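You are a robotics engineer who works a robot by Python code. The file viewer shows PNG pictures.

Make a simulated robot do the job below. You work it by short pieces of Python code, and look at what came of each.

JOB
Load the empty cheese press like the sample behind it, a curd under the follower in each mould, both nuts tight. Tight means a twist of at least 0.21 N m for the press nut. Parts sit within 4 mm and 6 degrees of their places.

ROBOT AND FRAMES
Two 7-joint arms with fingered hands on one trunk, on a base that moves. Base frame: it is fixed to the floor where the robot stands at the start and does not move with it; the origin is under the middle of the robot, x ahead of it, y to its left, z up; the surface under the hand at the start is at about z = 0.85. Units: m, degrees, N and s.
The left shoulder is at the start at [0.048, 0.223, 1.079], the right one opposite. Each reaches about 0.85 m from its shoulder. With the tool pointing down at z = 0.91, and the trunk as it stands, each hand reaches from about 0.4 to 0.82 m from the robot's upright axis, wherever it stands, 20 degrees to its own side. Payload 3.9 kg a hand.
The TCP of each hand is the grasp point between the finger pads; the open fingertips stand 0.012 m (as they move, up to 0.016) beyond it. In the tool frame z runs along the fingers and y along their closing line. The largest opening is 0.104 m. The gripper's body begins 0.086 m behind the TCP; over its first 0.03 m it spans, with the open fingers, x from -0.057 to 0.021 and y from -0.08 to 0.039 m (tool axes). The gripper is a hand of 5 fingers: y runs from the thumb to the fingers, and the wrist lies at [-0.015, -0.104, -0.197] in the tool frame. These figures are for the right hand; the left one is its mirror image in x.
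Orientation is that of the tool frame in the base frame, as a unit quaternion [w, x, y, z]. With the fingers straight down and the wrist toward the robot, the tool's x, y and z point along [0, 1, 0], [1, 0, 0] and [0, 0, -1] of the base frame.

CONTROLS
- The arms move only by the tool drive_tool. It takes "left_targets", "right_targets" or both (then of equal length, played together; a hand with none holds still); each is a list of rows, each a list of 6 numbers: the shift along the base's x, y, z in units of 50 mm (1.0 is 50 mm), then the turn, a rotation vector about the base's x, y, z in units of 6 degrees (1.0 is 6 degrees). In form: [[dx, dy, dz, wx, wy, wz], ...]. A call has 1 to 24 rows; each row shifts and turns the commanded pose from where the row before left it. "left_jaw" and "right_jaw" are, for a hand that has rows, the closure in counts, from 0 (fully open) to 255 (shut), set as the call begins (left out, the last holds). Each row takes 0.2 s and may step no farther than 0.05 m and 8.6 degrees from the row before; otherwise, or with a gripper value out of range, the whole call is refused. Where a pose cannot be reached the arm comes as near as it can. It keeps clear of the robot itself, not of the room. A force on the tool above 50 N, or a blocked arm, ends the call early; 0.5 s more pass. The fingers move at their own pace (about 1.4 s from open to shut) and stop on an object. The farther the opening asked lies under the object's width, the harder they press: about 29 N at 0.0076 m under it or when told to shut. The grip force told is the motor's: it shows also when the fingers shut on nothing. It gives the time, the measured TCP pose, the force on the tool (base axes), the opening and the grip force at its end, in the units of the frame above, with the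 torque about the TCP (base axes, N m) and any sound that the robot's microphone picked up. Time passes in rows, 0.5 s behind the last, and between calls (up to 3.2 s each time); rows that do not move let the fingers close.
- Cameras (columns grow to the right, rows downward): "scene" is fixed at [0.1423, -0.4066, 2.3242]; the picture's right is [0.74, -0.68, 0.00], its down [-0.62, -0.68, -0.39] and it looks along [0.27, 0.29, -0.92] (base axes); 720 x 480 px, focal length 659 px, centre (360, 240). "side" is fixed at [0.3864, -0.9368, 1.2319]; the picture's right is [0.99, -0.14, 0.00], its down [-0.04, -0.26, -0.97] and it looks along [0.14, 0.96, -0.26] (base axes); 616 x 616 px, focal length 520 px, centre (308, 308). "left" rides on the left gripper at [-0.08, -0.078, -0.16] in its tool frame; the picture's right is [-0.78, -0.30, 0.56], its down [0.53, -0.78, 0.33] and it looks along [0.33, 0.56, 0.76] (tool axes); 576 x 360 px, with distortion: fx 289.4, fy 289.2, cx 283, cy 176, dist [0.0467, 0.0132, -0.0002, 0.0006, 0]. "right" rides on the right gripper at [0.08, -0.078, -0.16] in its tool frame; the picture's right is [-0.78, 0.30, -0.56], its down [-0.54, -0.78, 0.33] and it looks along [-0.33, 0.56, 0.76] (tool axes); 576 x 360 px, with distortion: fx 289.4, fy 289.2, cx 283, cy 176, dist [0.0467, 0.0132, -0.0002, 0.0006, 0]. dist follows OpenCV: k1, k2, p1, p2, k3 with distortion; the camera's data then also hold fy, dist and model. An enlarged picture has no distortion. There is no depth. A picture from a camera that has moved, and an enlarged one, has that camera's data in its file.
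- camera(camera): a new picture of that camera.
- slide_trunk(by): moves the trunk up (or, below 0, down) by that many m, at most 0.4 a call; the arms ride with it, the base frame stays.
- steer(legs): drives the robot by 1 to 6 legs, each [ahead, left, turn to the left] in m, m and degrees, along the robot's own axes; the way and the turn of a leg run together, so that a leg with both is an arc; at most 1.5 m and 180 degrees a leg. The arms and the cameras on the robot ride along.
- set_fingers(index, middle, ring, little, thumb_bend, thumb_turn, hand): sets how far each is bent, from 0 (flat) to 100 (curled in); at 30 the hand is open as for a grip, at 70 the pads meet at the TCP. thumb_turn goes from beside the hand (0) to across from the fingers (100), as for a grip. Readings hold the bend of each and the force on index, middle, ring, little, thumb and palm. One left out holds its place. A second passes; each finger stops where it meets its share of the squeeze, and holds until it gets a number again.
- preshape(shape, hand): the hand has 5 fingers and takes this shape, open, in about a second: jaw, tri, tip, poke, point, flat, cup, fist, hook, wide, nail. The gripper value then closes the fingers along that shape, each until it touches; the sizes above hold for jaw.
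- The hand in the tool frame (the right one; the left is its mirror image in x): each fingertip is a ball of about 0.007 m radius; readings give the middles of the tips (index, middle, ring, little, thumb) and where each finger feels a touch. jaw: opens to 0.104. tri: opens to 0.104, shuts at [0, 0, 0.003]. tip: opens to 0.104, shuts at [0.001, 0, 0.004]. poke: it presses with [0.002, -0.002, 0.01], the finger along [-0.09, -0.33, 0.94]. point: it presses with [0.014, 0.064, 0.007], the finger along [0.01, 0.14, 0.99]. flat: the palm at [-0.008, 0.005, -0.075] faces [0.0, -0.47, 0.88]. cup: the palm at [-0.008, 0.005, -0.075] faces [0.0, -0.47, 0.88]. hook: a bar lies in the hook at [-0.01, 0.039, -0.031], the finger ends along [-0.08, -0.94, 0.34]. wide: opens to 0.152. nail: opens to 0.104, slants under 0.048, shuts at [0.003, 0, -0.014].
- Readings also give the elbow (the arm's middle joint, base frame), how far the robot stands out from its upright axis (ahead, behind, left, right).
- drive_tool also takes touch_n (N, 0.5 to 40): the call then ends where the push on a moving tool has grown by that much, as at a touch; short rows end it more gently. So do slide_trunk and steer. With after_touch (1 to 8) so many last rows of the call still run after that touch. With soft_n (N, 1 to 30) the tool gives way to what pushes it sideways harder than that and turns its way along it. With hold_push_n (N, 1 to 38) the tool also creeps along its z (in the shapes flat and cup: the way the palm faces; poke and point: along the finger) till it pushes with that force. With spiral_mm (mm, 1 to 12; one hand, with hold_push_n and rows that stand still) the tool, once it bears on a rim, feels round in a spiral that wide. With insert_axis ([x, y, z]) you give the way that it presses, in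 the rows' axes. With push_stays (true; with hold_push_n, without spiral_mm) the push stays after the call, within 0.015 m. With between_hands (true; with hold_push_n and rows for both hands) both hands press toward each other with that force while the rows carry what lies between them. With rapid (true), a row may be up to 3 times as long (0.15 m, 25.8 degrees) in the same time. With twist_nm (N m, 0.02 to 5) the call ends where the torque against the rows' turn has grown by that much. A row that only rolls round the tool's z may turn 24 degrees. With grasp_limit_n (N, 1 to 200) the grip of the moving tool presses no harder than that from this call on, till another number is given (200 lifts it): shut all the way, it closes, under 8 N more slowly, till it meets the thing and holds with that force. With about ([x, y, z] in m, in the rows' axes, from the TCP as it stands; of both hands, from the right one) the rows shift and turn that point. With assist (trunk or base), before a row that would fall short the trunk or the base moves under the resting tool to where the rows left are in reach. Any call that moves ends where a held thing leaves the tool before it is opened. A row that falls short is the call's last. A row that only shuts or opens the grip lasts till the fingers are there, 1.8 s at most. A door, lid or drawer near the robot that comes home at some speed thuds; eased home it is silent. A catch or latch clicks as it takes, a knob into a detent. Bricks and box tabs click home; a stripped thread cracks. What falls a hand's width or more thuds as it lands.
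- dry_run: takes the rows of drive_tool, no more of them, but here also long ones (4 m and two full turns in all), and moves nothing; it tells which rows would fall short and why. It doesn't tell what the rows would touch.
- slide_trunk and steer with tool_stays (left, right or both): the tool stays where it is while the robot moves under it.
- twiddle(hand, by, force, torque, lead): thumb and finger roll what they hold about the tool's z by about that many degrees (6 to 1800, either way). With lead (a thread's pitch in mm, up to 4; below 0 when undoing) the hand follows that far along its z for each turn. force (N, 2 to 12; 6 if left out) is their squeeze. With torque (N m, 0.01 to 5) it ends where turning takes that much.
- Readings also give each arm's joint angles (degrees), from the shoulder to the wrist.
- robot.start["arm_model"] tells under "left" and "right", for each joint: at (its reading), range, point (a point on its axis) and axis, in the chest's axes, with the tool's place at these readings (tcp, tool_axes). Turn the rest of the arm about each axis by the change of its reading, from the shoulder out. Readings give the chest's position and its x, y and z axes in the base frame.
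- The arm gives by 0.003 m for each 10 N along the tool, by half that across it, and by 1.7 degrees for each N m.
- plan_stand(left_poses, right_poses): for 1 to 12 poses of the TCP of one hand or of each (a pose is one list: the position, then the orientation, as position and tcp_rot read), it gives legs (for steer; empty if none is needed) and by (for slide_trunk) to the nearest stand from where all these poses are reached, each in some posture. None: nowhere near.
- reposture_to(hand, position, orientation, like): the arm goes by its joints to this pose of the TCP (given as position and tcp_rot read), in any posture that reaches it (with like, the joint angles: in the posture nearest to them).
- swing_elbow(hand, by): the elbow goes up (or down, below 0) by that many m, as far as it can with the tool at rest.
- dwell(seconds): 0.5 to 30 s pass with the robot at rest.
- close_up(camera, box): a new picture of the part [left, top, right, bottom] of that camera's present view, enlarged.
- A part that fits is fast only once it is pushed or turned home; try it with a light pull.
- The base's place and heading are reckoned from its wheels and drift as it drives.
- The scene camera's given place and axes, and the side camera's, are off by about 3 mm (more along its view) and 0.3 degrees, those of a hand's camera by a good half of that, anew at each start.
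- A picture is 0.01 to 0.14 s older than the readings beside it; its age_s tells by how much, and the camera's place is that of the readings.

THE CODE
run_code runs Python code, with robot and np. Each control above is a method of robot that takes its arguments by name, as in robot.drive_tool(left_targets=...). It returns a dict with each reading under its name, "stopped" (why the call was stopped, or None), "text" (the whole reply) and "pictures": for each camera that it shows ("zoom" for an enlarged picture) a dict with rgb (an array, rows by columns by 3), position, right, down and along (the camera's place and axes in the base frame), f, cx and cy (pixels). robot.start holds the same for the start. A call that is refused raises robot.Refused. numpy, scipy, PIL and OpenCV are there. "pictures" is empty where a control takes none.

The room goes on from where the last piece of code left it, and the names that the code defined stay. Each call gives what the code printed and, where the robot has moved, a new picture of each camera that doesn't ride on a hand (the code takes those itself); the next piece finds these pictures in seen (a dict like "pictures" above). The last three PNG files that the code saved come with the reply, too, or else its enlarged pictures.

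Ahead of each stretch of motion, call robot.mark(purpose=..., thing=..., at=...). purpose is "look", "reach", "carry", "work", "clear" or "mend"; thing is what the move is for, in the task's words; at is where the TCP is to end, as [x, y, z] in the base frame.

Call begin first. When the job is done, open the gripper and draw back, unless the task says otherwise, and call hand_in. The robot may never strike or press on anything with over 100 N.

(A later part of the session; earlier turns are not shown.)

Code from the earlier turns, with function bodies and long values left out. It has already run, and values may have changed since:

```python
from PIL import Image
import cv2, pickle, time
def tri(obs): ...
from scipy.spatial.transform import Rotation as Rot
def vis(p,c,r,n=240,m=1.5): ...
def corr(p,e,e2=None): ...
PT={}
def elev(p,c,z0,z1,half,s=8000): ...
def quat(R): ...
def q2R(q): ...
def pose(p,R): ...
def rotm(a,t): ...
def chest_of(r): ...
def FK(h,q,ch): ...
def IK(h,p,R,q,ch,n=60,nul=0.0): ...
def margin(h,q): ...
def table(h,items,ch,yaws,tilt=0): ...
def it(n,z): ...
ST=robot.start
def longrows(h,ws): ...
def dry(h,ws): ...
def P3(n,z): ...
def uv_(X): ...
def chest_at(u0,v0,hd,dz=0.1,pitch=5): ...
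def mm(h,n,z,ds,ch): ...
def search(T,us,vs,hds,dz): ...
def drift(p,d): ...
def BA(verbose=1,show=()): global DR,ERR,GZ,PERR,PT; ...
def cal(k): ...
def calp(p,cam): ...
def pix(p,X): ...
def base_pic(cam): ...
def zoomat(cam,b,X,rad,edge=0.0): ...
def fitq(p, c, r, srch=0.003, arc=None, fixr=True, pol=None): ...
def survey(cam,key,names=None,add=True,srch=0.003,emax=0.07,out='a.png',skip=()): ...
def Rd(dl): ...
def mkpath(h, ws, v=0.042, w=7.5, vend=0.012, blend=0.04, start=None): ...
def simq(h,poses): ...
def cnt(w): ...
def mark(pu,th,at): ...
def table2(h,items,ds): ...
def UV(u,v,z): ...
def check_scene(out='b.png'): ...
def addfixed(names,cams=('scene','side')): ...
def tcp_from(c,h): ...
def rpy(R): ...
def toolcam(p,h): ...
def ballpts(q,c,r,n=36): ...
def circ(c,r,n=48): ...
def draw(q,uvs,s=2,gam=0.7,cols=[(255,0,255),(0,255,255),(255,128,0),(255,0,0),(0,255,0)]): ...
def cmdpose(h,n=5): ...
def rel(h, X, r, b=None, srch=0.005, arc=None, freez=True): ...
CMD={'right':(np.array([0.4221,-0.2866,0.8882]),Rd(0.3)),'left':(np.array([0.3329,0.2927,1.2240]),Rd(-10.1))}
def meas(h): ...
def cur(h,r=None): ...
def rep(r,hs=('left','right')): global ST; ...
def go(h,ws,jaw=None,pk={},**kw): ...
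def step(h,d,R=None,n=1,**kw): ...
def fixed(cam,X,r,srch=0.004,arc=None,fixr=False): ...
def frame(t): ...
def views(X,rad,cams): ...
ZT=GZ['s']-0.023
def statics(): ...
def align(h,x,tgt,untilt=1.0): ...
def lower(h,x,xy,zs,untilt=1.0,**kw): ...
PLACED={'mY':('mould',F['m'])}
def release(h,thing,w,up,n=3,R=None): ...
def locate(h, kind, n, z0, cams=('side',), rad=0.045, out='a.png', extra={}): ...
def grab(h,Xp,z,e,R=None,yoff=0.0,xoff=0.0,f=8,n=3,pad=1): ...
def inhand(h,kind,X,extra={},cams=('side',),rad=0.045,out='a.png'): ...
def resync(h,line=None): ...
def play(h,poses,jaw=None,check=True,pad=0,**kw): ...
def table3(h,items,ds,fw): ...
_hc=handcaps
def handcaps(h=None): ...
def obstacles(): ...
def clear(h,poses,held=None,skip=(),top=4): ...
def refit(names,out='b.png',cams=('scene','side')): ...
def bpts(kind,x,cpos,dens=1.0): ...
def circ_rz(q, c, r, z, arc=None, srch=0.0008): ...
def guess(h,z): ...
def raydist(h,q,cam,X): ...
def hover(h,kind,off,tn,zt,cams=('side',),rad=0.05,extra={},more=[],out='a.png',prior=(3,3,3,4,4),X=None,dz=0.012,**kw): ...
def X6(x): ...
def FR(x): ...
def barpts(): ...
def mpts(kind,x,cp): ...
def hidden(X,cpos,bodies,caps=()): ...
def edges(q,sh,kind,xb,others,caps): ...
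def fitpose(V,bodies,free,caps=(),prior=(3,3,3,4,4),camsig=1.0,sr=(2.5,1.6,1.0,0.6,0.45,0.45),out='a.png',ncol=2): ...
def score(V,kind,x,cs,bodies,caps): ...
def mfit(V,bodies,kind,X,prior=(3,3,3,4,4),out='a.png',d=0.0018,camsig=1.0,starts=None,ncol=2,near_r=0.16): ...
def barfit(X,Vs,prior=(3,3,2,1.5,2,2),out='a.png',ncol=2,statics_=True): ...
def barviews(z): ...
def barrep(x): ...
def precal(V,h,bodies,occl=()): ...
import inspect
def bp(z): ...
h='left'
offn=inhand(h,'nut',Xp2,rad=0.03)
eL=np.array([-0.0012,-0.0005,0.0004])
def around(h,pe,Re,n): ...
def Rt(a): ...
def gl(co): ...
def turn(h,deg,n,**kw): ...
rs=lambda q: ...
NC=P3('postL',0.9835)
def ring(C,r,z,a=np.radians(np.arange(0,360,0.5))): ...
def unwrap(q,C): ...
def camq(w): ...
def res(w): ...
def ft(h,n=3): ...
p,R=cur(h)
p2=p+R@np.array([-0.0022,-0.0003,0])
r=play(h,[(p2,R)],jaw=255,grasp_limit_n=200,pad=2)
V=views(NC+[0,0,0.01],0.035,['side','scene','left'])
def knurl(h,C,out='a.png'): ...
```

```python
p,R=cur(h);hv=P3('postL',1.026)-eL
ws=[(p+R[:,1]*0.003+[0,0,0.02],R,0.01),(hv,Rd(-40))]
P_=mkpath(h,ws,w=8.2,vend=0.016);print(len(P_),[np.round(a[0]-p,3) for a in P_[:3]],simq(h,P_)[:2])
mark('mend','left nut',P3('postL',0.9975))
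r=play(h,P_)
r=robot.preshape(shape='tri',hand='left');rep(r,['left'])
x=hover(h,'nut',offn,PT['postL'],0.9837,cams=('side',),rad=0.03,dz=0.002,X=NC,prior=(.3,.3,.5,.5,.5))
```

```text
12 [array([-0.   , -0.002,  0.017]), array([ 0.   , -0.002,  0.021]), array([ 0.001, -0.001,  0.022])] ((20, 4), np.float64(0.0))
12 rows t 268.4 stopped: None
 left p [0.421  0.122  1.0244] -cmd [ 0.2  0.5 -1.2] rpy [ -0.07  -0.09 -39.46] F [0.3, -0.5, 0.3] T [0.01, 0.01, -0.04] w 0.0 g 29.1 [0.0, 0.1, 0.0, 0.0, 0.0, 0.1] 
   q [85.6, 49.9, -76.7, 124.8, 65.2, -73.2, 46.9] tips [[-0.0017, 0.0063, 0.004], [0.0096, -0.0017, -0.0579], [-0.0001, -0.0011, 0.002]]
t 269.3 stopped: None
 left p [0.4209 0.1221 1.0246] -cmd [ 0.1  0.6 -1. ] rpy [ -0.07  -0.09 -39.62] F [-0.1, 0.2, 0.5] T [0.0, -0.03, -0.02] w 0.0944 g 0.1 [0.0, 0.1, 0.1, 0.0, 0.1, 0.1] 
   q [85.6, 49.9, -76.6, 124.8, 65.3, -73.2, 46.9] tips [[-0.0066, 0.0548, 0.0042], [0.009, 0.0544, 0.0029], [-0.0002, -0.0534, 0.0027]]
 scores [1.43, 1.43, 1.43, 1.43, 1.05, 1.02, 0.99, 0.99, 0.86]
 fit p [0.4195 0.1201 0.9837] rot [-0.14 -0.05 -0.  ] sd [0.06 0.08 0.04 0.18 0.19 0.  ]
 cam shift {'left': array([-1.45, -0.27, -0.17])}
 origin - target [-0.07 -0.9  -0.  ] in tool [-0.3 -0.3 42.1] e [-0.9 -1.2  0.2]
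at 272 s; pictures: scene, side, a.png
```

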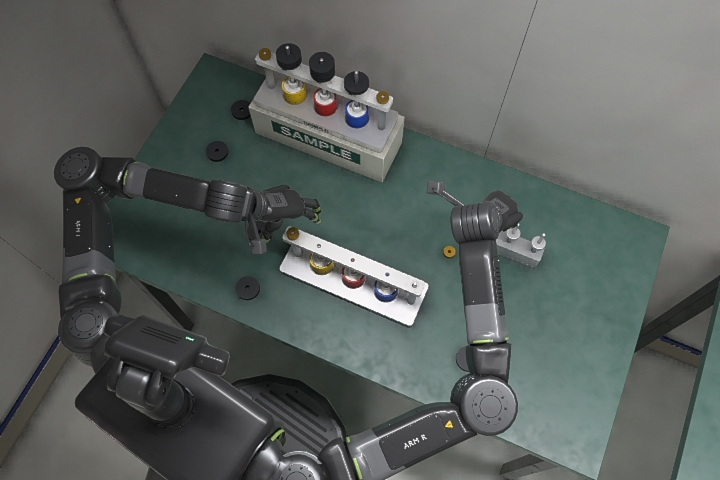

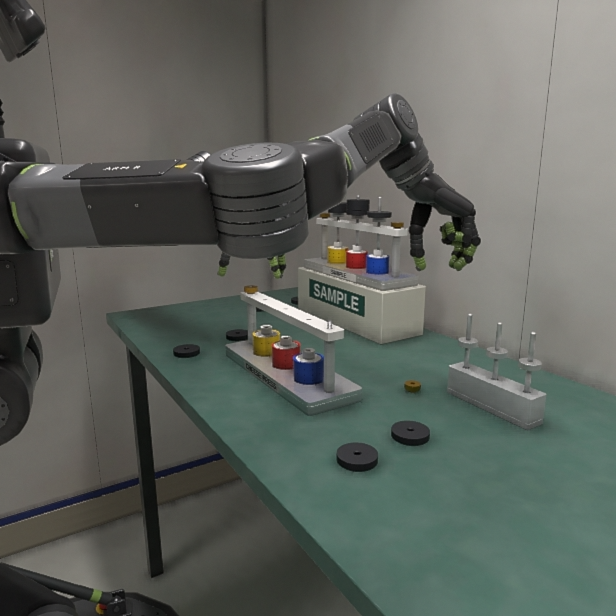

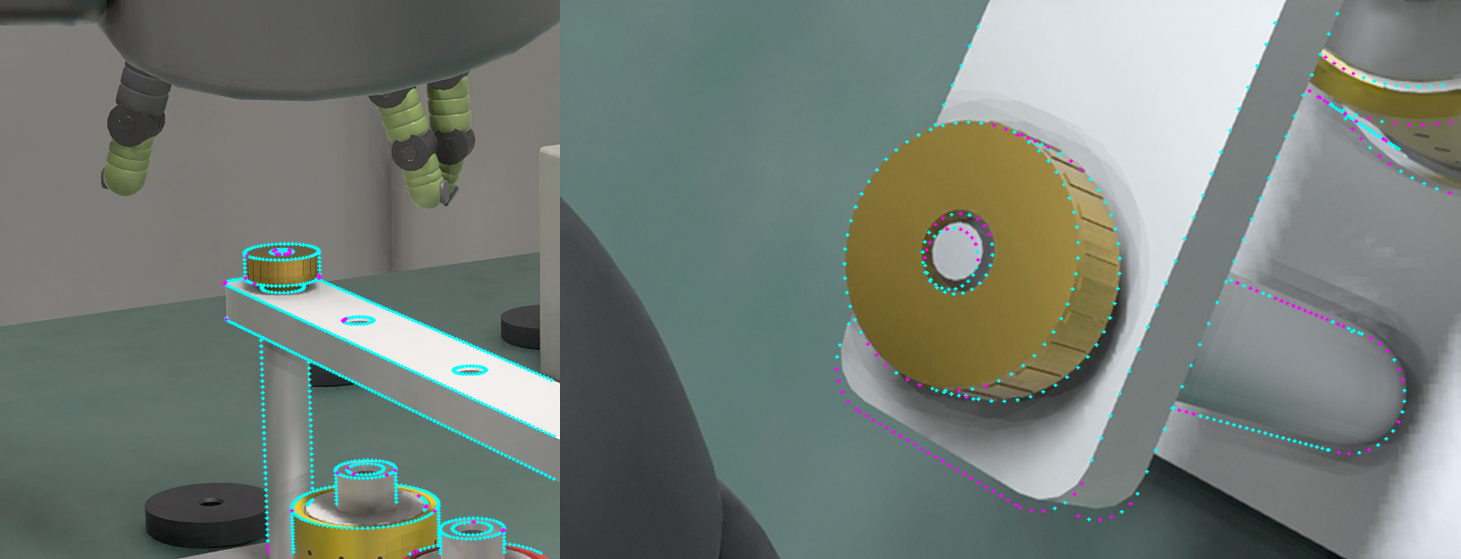

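```python
p,R=cur(h);t_=p+R@(np.array([-0.3,-0.3,42.1])-np.array([-1.2,0.5,13.8]))*1e-3
r=play(h,[(np.r_[t_[:2],p[2]+(t_[2]-p[2])*a],R) for a in(.3,.65,.9,1)],jaw=cnt(0.040))
K2=knurl('left',NC)
```

```text
4 rows t 275.6 stopped: None
 left p [0.4199 0.1224 0.9964] -cmd [-0.4 -0.2 -0.9] rpy [ -0.07  -0.09 -39.62] F [0.5, 0.0, 0.5] T [0.01, -0.02, 0.01] w 0.0384 g 0.1 [0.0, 0.0, 0.0, 0.0, 0.1, 0.1] 
   q [81.9, 50.5, -78.3, 125.2, 60.8, -70.7, 47.3] tips [[-0.0081, 0.026, 0.0039], [0.0078, 0.0255, 0.0036], [0.0001, -0.0214, 0.0023]]
 precal left [-1.8  0.  -0.6]
 fit p [0.4196 0.121  0.9835] rot [ 0. -0. -0.] sd [0.01 0.01 0.01 0.01 0.01 0.  ]
 cam shift {'left': array([ 0.08, -0.26,  0.11])}
 nut in tool [-1.   1.4 14.5] e [-1.7 -0.2  0.7]
at 276 s; pictures: scene, side, b.png, a.png
```

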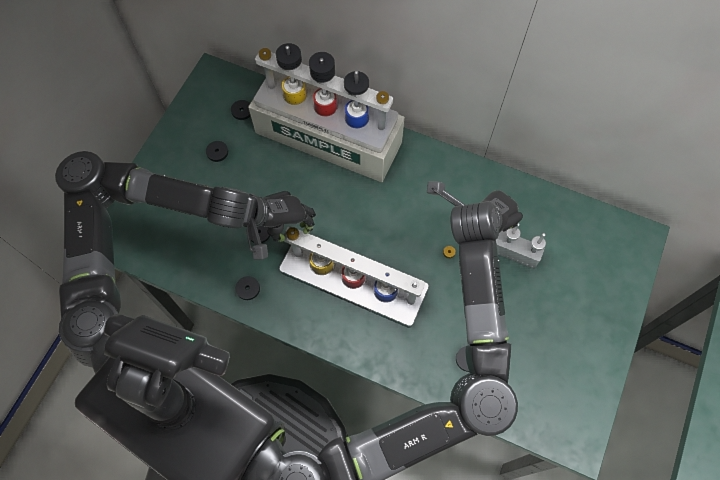

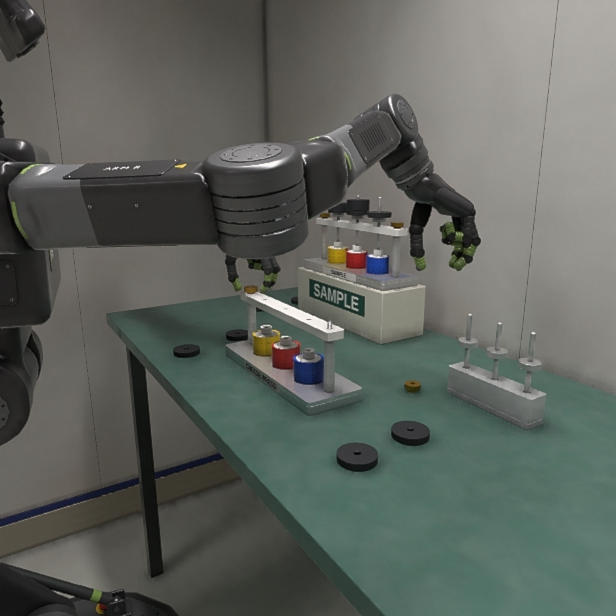

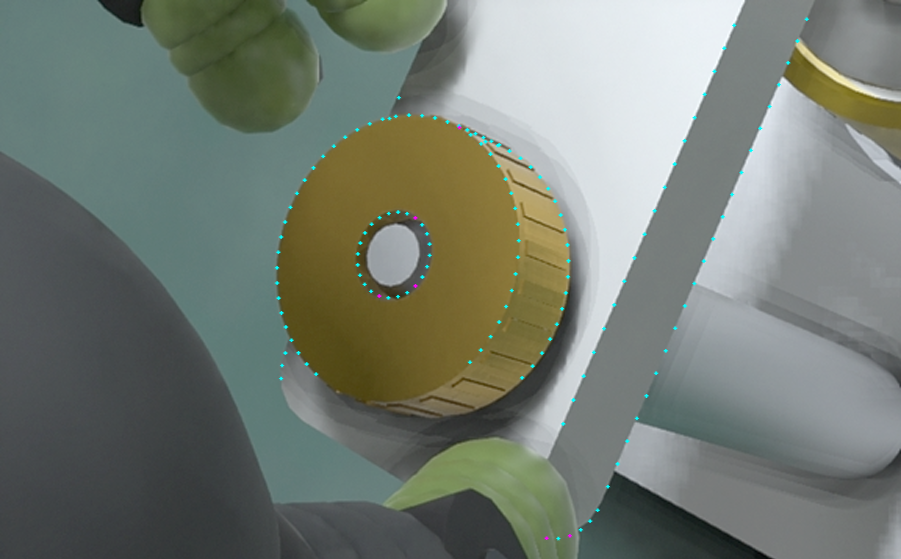

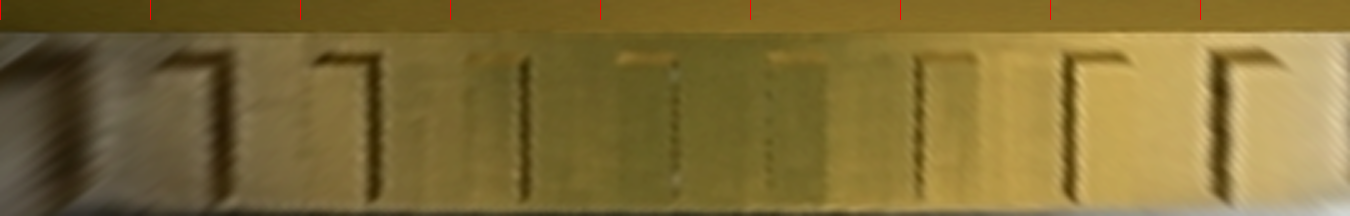

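```python
def turn(h,deg,n,c=(0,0),**kw):
    p,R=cur(h);C=p+R@np.array([c[0],c[1],0])*1e-3;out=[]
    for i in range(n):
        D=Rot.from_euler('z',-deg*(i+1)/n,degrees=True).as_matrix();out.append((C+D@(p-C),D@R))
    return play(h,out,**kw)
mark('work','left nut',cur(h)[0])
r=play(h,[],jaw=255,grasp_limit_n=200,pad=1);print(r.get('left_touch'))
r=turn(h,14,8,c=(-1,1.4),twist_nm=0.3);print(r.get('left_touch'))
K3=knurl('left',NC)
```

```text
1 rows t 277.3 stopped: None
 left p [0.4195 0.1237 0.9977] -cmd [-0.8  1.1  0.4] rpy [ -0.07  -0.09 -39.62] F [-1.1, 0.5, 0.1] T [0.01, -0.05, -0.01] w 0.0169 g 28.7 [14.9, 13.8, 0.0, 0.0, 26.3, 0.0] 
   q [81.8, 50.6, -78.3, 125.2, 60.7, -70.6, 47.3] tips [[-0.0106, 0.0169, 0.0037], [0.0102, 0.0145, 0.0024], [0.0001, -0.0162, 0.0019]]
[[-0.0073, 0.0143, 0.0046], [0.0066, 0.0114, 0.0039], None, None, [-0.0013, -0.0115, 0.0014]]
8 rows t 279.4 stopped: None
 left p [0.421  0.1222 0.9967] -cmd [ 0.4 -0.6 -0.6] rpy [  0.34  -0.33 -53.61] F [2.6, 0.6, -0.2] T [-0.02, -0.01, 0.1] w 0.017 g 29.3 [17.8, 18.6, 0.0, 0.0, 26.9, 0.0] 
   q [81.3, 52.5, -77.4, 122.1, 69.9, -63.6, 28.1] tips [[-0.0057, 0.0186, 0.0043], [0.009, 0.015, 0.0041], [-0.0033, -0.0172, 0.0027]]
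[[-0.0053, 0.014, 0.0033], [0.0067, 0.0121, 0.0041], None, None, [-0.0012, -0.0111, 0.0025]]
 precal left [-1.8  0.6  0. ]
 fit p [0.4196 0.121  0.9835] rot [ 0. -0.  0.] sd [0.01 0.01 0.01 0.01 0.01 0.  ]
 cam shift {'left': array([-0.57, -0.09,  0.79])}
 nut in tool [-1.1  1.7 14.9] e [-2.  -0.1  1.1]
at 279 s; pictures: scene, side, b.png, a.png
```

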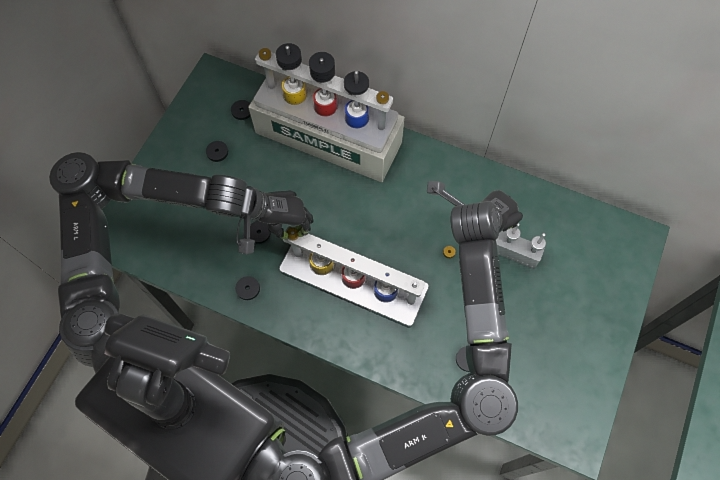

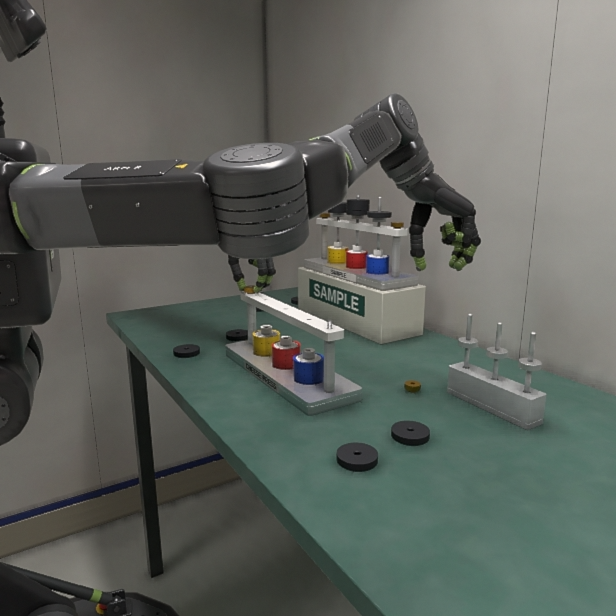

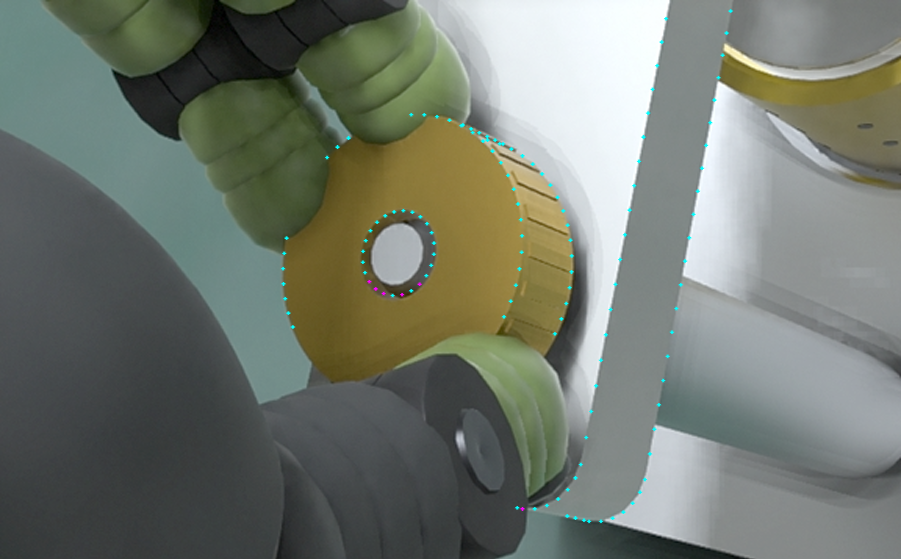

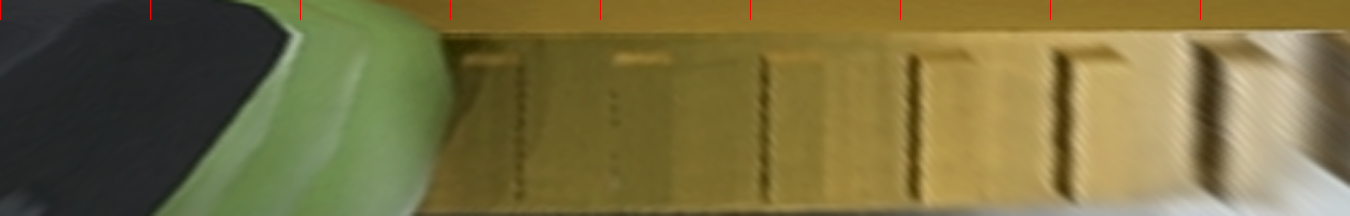

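```python
r=turn(h,20,8,c=(-1,4),twist_nm=0.2);print(r.get('left_touch'))
K4=knurl('left',NC)
```

```text
8 rows t 281.3 stopped: stopped in row 5 (left hand): the torque grew by the amount asked; the commanded pose is now the measured one
  > stopped in row 5 (left hand): the torque grew by the amount asked; the commanded pose is now the measured one
 left p [0.4218 0.1226 0.9961] -cmd [-0.  -1.1 -1.2] rpy [  0.21  -0.1  -62.43] F [-0.2, 2.3, 0.1] T [0.02, -0.01, 0.25] w 0.0166 g 29.5 [14.8, 21.8, 0.0, 0.0, 29.7, 0.1] 
   q [80.9, 52.8, -76.7, 118.8, 77.6, -61.1, 14.4] tips [[-0.0083, 0.0183, 0.0042], [0.009, 0.015, 0.0041], [-0.0033, -0.0172, 0.0027]]
  resync left dry [0.4209 0.1234 0.9967] read [0.4218 0.1226 0.9961] cam [0.4208 0.1229 0.9977]
[[-0.0072, 0.0148, 0.0045], [0.0056, 0.012, 0.0048], None, None, [-0.0022, -0.0126, 0.0021]]
 precal left [-1.8  1.2  1.2]
 fit p [0.4196 0.121  0.9835] rot [ 0. -0.  0.] sd [0.01 0.01 0.01 0.01 0.01 0.  ]
 cam shift {'left': array([ 0.17, -0.22, -0.31])}
 nut in tool [-2.   2.1 15.1] e [-1.7  0.5  1.9]
at 281 s; pictures: scene, side, b.png, a.png
```

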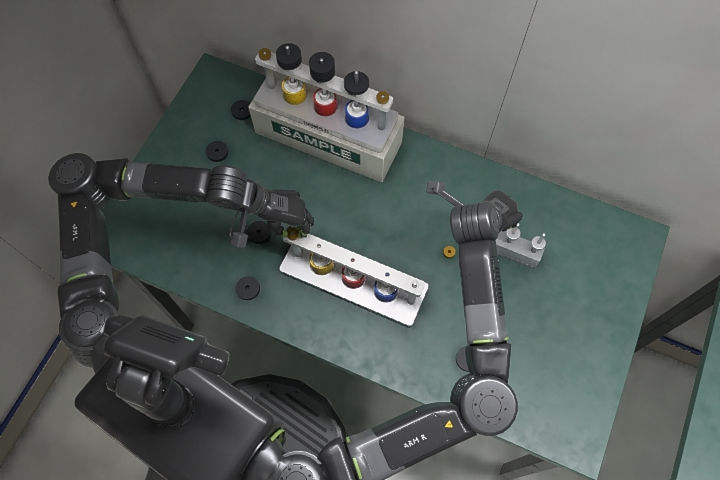

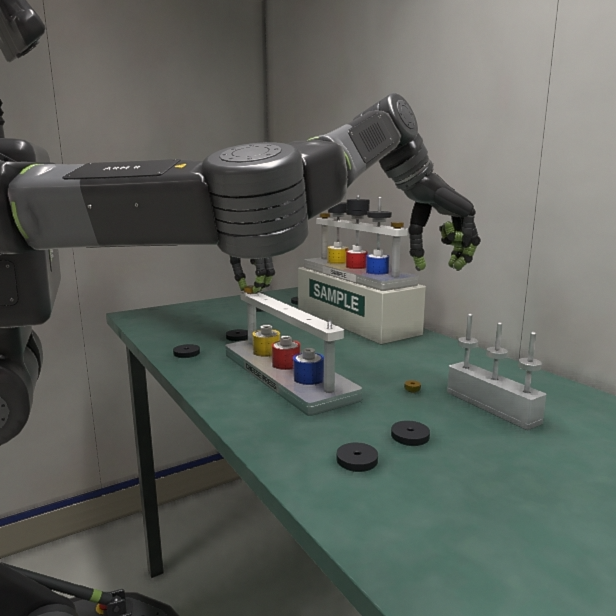

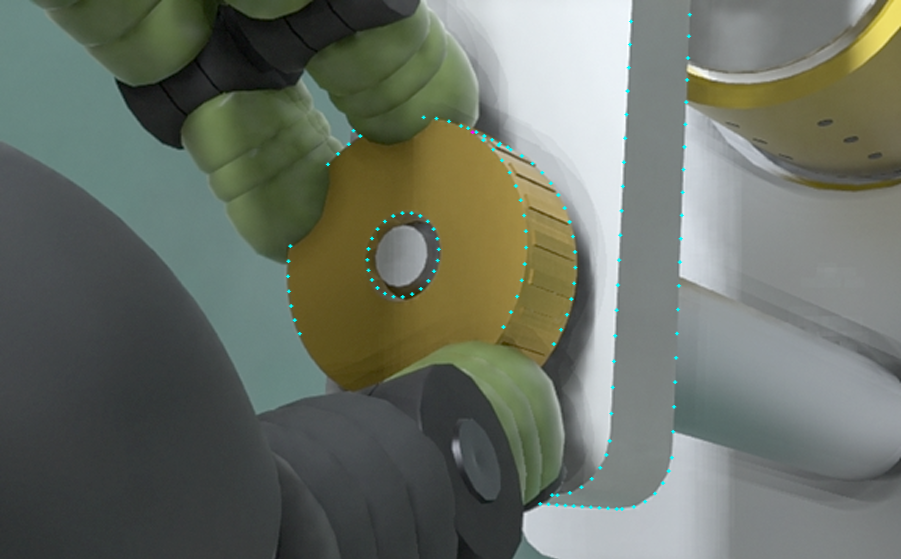

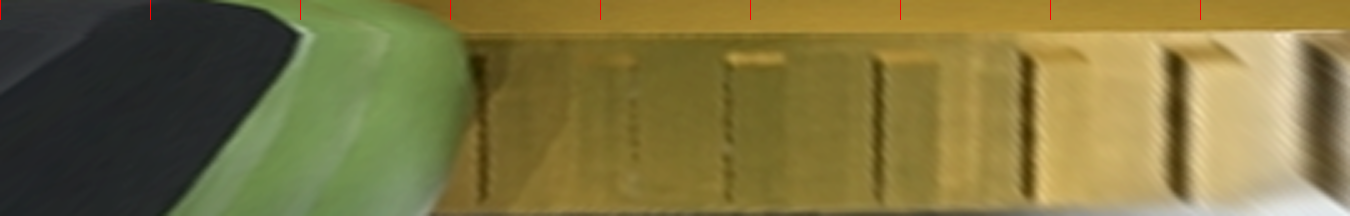

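```python
r=turn(h,7.5,3,c=(-2,3),twist_nm=0.12);print(r.get('left_touch'))
K5=knurl('left',NC)
```

```text
3 rows t 282.1 stopped: None
 left p [0.4218 0.1225 0.9963] -cmd [ 0.4 -1.  -0.4] rpy [  0.04   0.11 -69.56] F [-1.4, 2.1, -0.7] T [0.0, -0.01, 0.29] w 0.0164 g 29.0 [15.6, 20.2, 0.0, 0.1, 29.8, 0.1] 
   q [80.5, 52.5, -76.0, 116.1, 84.1, -60.6, 3.3] tips [[-0.0083, 0.0183, 0.0042], [0.009, 0.015, 0.0041], [-0.002, -0.0163, 0.0033]]
[[-0.0072, 0.0136, 0.0043], [0.006, 0.0116, 0.0051], None, None, [-0.0009, -0.0116, 0.0033]]
 precal left [-1.2  0.   1.2]
 fit p [0.4196 0.121  0.9835] rot [-0. -0.  0.] sd [0.01 0.01 0.01 0.01 0.01 0.  ]
 cam shift {'left': array([-0.51,  0.1 ,  0.86])}
 nut in tool [-2.   1.9 14.6] e [-1.7  0.3  1.5]
at 282 s; pictures: scene, side, b.png, a.png
```

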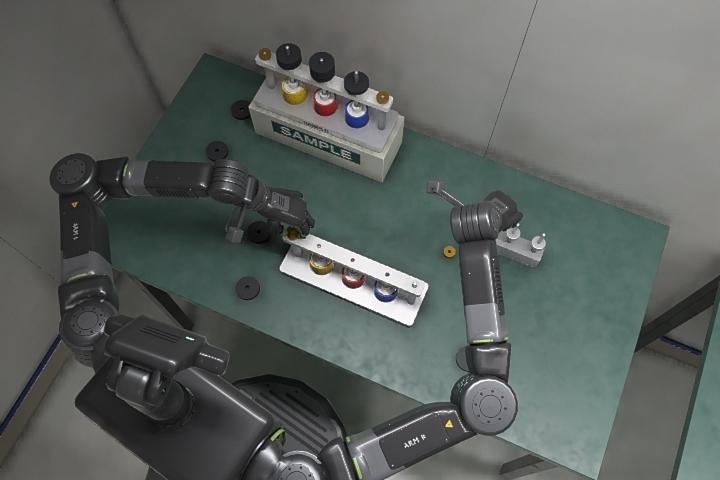

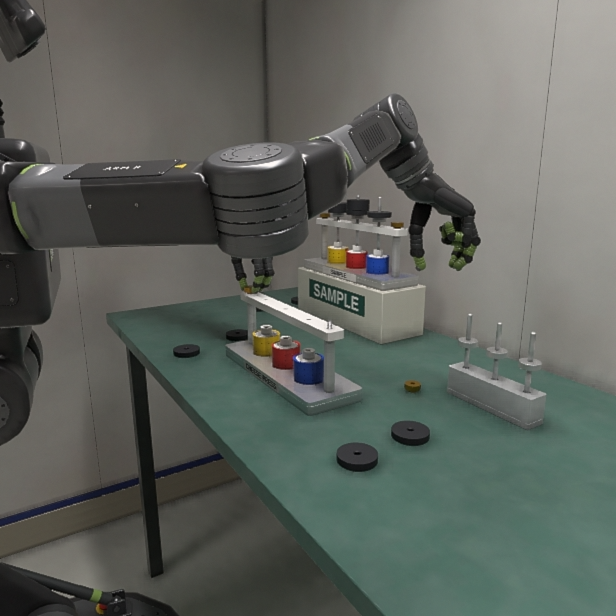

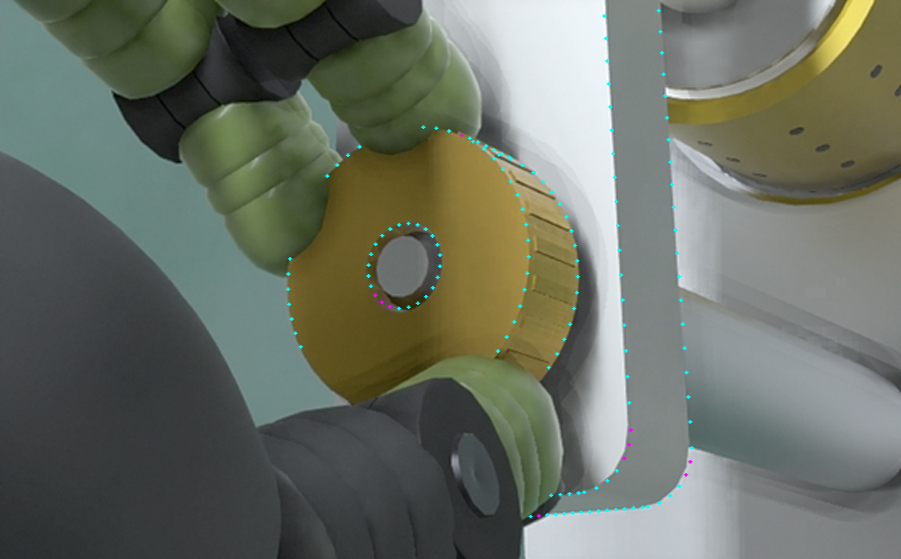

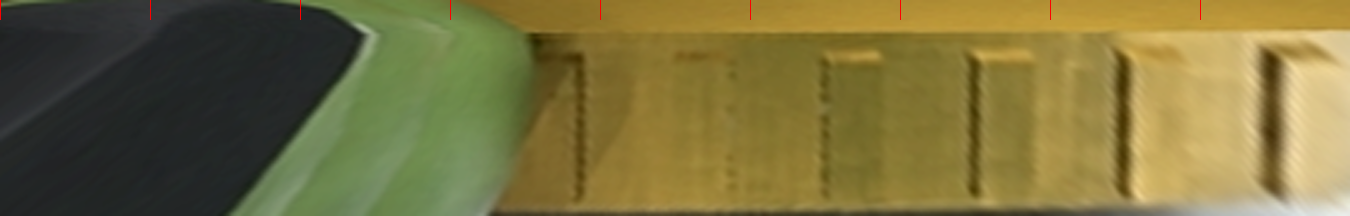

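```python
PLACED['nL']=('nut',X6(NC))
h='left';p,R=cur(h)
table2('left',[('wL1',0.866),('wL2',0.866),('wL2',0.92),('wL3',0.866),('wL4',0.866),('sL',1.075),('sL',1.018),('sM',1.075),('sM',1.03)],[-100,-90,-80,-70,-60,-50,-40,-30,-20,-10,0,10,20,30])
hv=P3('wL2',0.90)-eL;Rn=Rd(-55)
ws=[(p+[0,0,0.035],R,0.025),(np.r_[hv[:2],1.03],Rn,0.04),(hv,Rn)]
P_=[(p,R)]+mkpath(h,ws)
H0=_hc
c=clear(h,P_[2:],top=5);print(len(P_),[np.round(uv_(a[0]),3) for a in P_])
```

```text
left        -100  -90  -80  -70  -60  -50  -40  -30  -20  -10    0   10   20   30
wL1@0.866    18j4 15j4 11j4  8j4  5j4  2j4  0j4    .    .    .    .    .  1j6  1j6
wL2@0.866    48j4 44j4 40j4 36j4 32j4 28j4 25j4 22j4 20j4 19j4 19j4 19j4 21j4 15j6
wL2@0.92     45j6 41j4 37j4 32j4 28j4 25j4 21j4 19j4 17j4 16j4 15j4 16j4 17j4 14j6
wL3@0.866       .    . 28j4 39j6 48j6 56j6 64j6 70j6 67j4 63j4 60j4 58j4 55j6 48j6
wL4@0.866       .    .    .    .    .    .    .    .    .  5j4 24j4 29j4 30j4 29j4
sL@1.075     39j6 42j4 38j4 34j4 31j4 28j4 26j4 25j4 25j4 26j4 25j6 23j6 21j6 19j6
sL@1.018     43j6 40j4 36j4 32j4 29j4 26j4 24j4 23j4 23j4 24j4 24j6 22j6 20j6 18j6
sM@1.075     41j6 44j6 46j4 42j4 39j4 37j4 36j4 36j6 32j6 29j6 26j6 23j6 21j6 19j6
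sM@1.03      44j6 47j6 45j4 41j4 38j4 36j4 35j4 34j4 32j6 28j6 25j6 23j6 20j6 18j6
 clearance [('nL0', 4, 'hand', 0), ('postLs', 5, 'hand', 0), ('nL1', 14, 'hand', 0), ('bar', 18, 'hand', 0), ('wL2', 24, 'hand', 7)] margins ((25, 4), np.float64(0.0002))
10 [array([ 0.436, -0.056,  0.997]), array([ 0.436, -0.055,  1.012]), array([ 0.439, -0.034,  1.031]), array([0.444, 0.002, 1.031]), array([0.449, 0.037, 1.027]), array([0.451, 0.057, 0.998]), array([0.451, 0.057, 0.962]), array([0.451, 0.057, 0.931]), array([0.451, 0.057, 0.91 ]), array([0.451, 0.057, 0.9  ])]
at 282 s; pictures: none, as the robot has not moved
```

```python
mark('clear','left nut',hv)
r=play(h,P_,jaw=cnt(0.072))
h='right';p,R=cur(h);eR=np.array([-0.0005,0.0002,0.001])
hv=P3('nutR',0.898)-eR;Rn=Rd(-12)
P_=mkpath(h,[(hv,Rn)]);c=clear(h,P_,top=4);print(len(P_),uv_(p),uv_(hv))
ws=[(np.r_[hv[:2],1.02],Rn,0.06),(hv,Rn)];P_=mkpath(h,ws);c=clear(h,P_,top=4)
```

```text
10 rows t 285.7 stopped: None
 left p [0.3906 0.2332 0.8997] -cmd [-0.1 -0.1  0.1] rpy [  0.     0.   -55.46] F [0.0, 1.4, -0.8] T [-0.05, 0.0, 0.01] w 0.0744 g 0.0 [0.1, 0.0, 0.0, 0.0, 0.0, 0.0] 
   q [67.8, 69.1, -80.2, 116.6, 74.8, -45.8, 3.2] tips [[-0.0092, 0.0426, 0.004], [0.0078, 0.0428, 0.0046], [0.0002, -0.0435, 0.0029]]
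 clearance [('rack', 13, 'hand', 6), ('pl1c', 15, 'hand', 4), ('pl1', 22, 'hand', 3), ('nutR', 24, 'hand', 6)] margins ((32, 5), np.float64(0.0002))
7 [ 0.578 -0.435  1.09 ] [ 0.5879 -0.3833  0.897 ]
 clearance [('rack', 13, 'hand', 6), ('pl1c', 22, 'hand', 5), ('nutR', 24, 'hand', 6), ('pl1', 33, 'hand', 3)] margins ((32, 5), np.float64(0.0002))
at 286 s; pictures: scene, side
```

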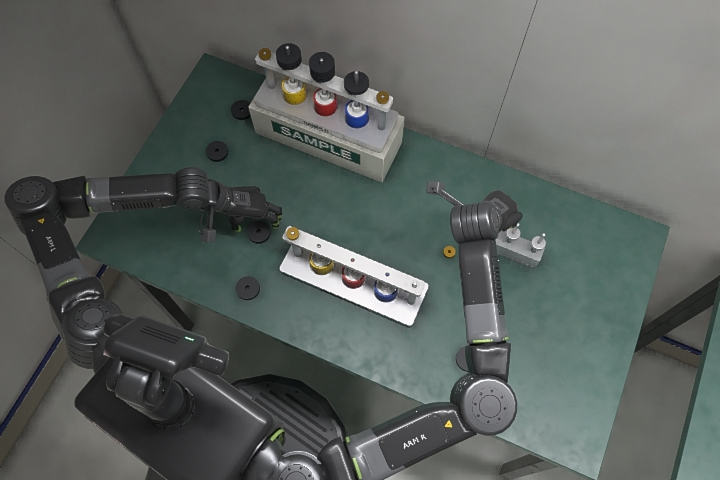

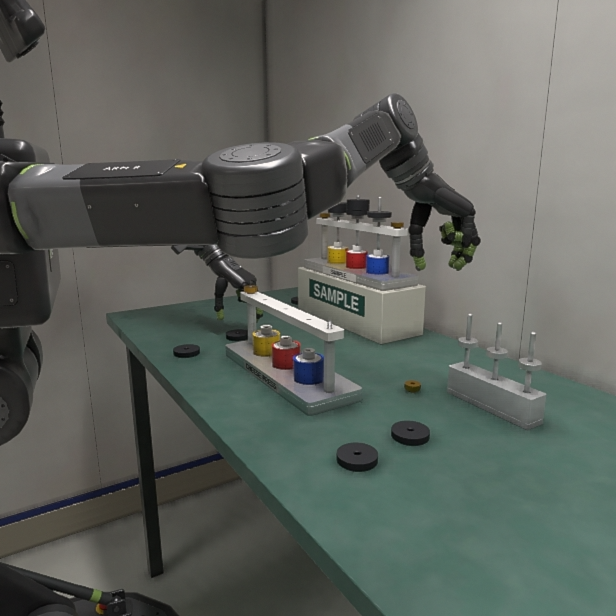

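```python
mark('reach','right nut',P3('nutR',0.8653))
r=robot.preshape(shape='tip',hand='right');rep(r,['right']);print(r['right_fingertips'])
src=inspect.getsource(_hc).replace('def handcaps','def _hc').replace('for i in(2,3):','for i in(1,2,3):');exec(src)
keep=ST['right_fingertips'];ST['right_fingertips']=[[0.0002,0.0275,0.0041],[-0.0097,-0.0037,-0.0478],[-0.0246,-0.0073,-0.0553],[-0.0357,-0.0078,-0.062],[0.0001,-0.0288,0.0027]]
for d_ in(-40,-30,-20,-10,0):
    print(d_,end='');clear(h,mkpath(h,[(np.r_[hv[:2],1.02],Rd(d_),0.06),(P3('nutR',0.8653),Rd(d_))]),skip=('nutR',),top=3)
ST['right_fingertips']=keep
```

```text
t 286.6 stopped: None
 right p [ 0.7052 -0.1685  1.0884] -cmd [ 1.4 -1.4 -1.6] rpy [ -0.06   0.41 -18.42] F [0.5, 0.7, 0.2] T [0.0, 0.0, 0.01] w 0.0939 g 0.1 [0.0, 0.0, 0.0, 0.0, 0.0, 0.0] 
   q [92.8, 36.4, -74.0, 76.1, -119.7, 80.9, -134.1] tips [[0.0005, 0.0553, 0.0041], [-0.0089, -0.0041, -0.0426], [0.0, -0.0558, 0.0011]]
[[0.0005, 0.0553, 0.0041], [-0.0089, -0.0041, -0.0426], [-0.024, -0.0066, -0.056], [-0.037, -0.0079, -0.0614], [0.0, -0.0558, 0.0011]]
-40 clearance [('rack', 11, 'hand', 8), ('postRs', 19, 'forearm', 8), ('pl1c', 21, 'hand', 6)] margins ((23, 5), np.float64(0.0001))
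-30 clearance [('rack', 12, 'hand', 7), ('postRs', 20, 'forearm', 7), ('pl1c', 23, 'hand', 5)] margins ((24, 5), np.float64(0.0002))
-20 clearance [('rack', 16, 'hand', 7), ('postRs', 22, 'forearm', 7), ('pl1c', 26, 'hand', 5)] margins ((27, 5), np.float64(0.0002))
-10 clearance [('rack', 23, 'hand', 7), ('postRs', 28, 'forearm', 7), ('pl1c', 29, 'hand', 6)] margins ((31, 5), np.float64(0.0002))
0 clearance [('rack', 20, 'hand', 7), ('pl1c', 22, 'palm', 7), ('pl1', 34, 'palm', 5)] margins ((27, 7), np.float64(0.0002))
at 287 s; pictures: scene, side
```

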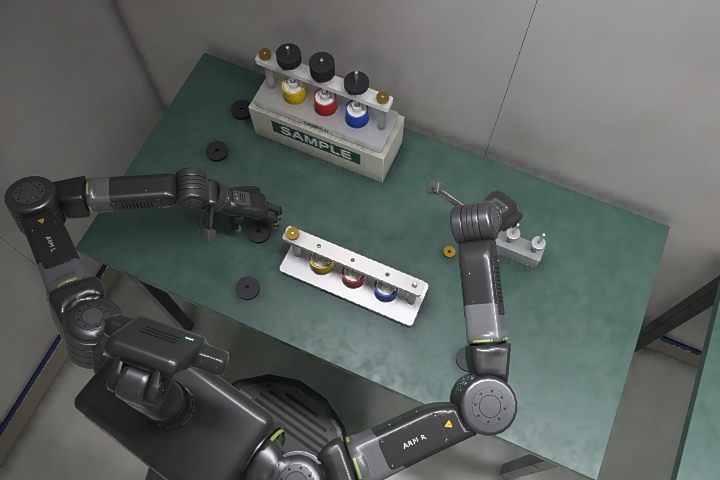

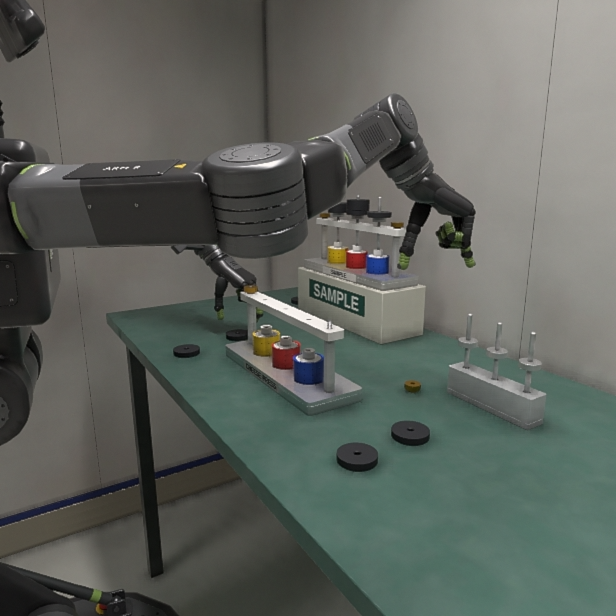

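```python
Rn=Rd(-8);hv=P3('nutR',0.896)-eR
P_=mkpath(h,[(np.r_[hv[:2],1.03],Rn,0.05),(hv,Rn)])
r=play(h,P_,jaw=cnt(0.042));print(r['right_elbow'])
Xp,e=locate(h,'nut','nutR',ZT,cams=('side','scene'),rad=0.03)
p,R=cur(h);clear(h,[(p-[0,0,0.031],R)],skip=('nutR',))
```

```text
8 rows t 291.7 stopped: None
 right p [ 0.693  -0.116   0.8928] -cmd [ 0.8 -0.3 -2.2] rpy [-0.03  0.41 -8.18] F [0.5, -0.1, 0.1] T [0.0, 0.0, 0.01] w 0.0424 g 0.0 [0.1, 0.1, 0.1, 0.0, 0.0, 0.0] 
   q [75.2, 32.8, -80.7, 74.9, -129.6, 59.6, -132.5] tips [[-0.0008, 0.0278, 0.0034], [-0.0094, -0.0039, -0.0465], [-0.0003, -0.0291, 0.0028]]
[0.4055, -0.3967, 1.1151]
 fit p [ 0.6917 -0.1156  0.8518] rot [-0.  0. -0.] sd [0.1  0.22 0.1  0.01 0.01 0.  ]
 cam shift {'right': array([-0.7 , -0.53,  0.56])}
 part moved [-0.07 -0.07 -0.02] true TCP [ 0.6921 -0.1164  0.8952] -cmd [-0.09 -0.63  0.15] rpy [-0.13  0.44 -8.12]
 clearance [('rack', 22, 'hand', 0), ('pl1c', 28, 'palm', 0), ('postRs', 29, 'forearm', 0), ('bar', 31, 'forearm', 0)] margins ((32, 5), np.float64(0.0))
at 292 s; pictures: scene, side, a.png
```

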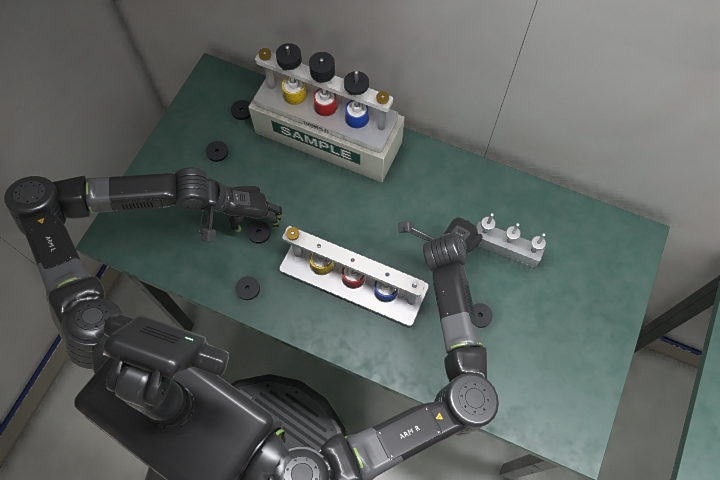

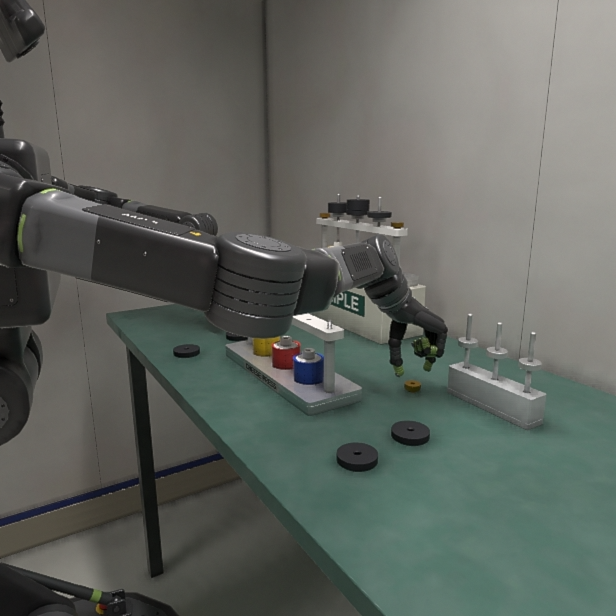

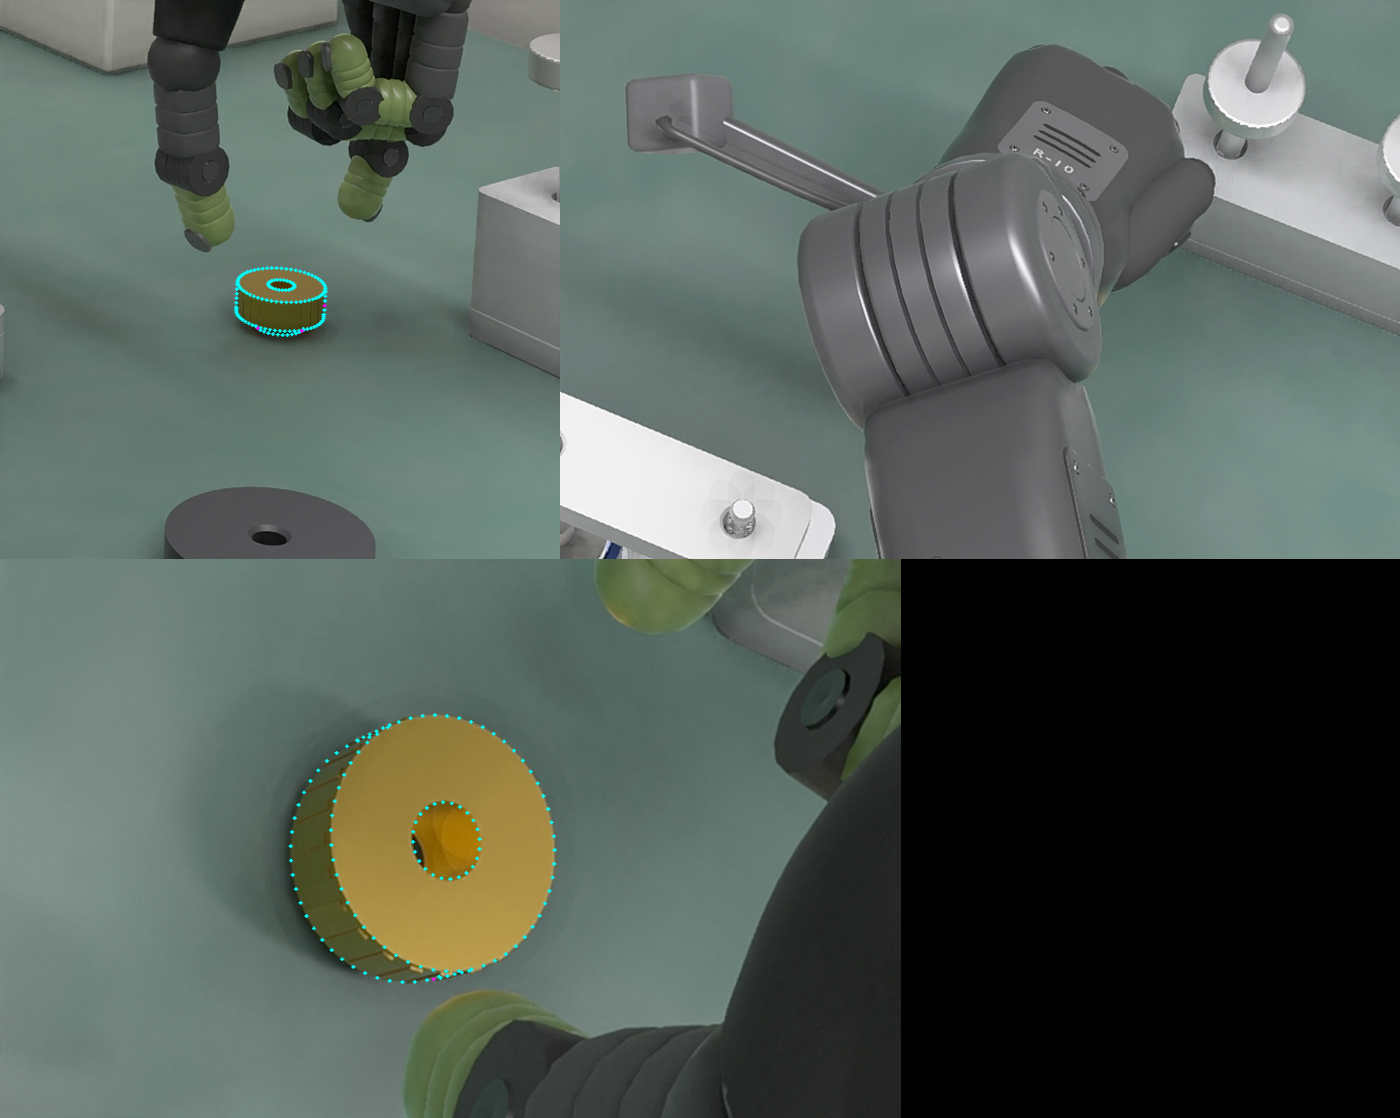

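```python
r=grab(h,Xp,0.8654,e,yoff=0.0005,xoff=0.0,f=9);print(r.get('right_touch'))
offn=inhand(h,'nut',Xp,rad=0.03)
```

```text
3 rows t 292.6 stopped: None
 right p [ 0.6928 -0.1152  0.8633] -cmd [ 0.6 -0.3 -1.9] rpy [-0.19  0.43 -8.18] F [-0.1, 0.8, 0.5] T [0.04, 0.02, 0.04] w 0.0424 g 0.1 [0.1, 0.0, 0.0, 0.0, 0.0, 0.0] 
   q [72.7, 31.8, -81.7, 72.7, -131.4, 56.5, -131.8] tips [[-0.0008, 0.0278, 0.0034], [-0.0094, -0.0039, -0.0465], [-0.0003, -0.0291, 0.0028]]
1 rows t 295.1 stopped: None
 right p [ 0.6932 -0.1159  0.864 ] -cmd [ 1.  -1.  -1.2] rpy [-0.21  0.27 -8.18] F [-0.7, 0.3, 0.7] T [0.0, -0.02, 0.01] w 0.0228 g 8.8 [7.8, 0.1, 0.0, 0.0, 7.8, 0.0] 
   q [72.7, 31.7, -81.7, 72.8, -131.6, 56.6, -131.6] tips [[0.0013, 0.0197, 0.0041], [-0.0086, -0.0031, -0.0584], [0.0001, -0.0185, 0.003]]
[[0.0003, 0.0142, 0.0037], None, None, None, [0.0013, -0.0133, 0.0035]]
 fit p [ 0.6926 -0.1154  0.8511] rot [-0.12  0.37 -0.  ] sd [0.45 0.22 0.59 0.54 0.66 0.  ]
 cam shift {'right': array([-0., -0.,  0.])}
 origin in tool [ 0.62  0.37 13.43]
at 295 s; pictures: scene, side, a.png
```

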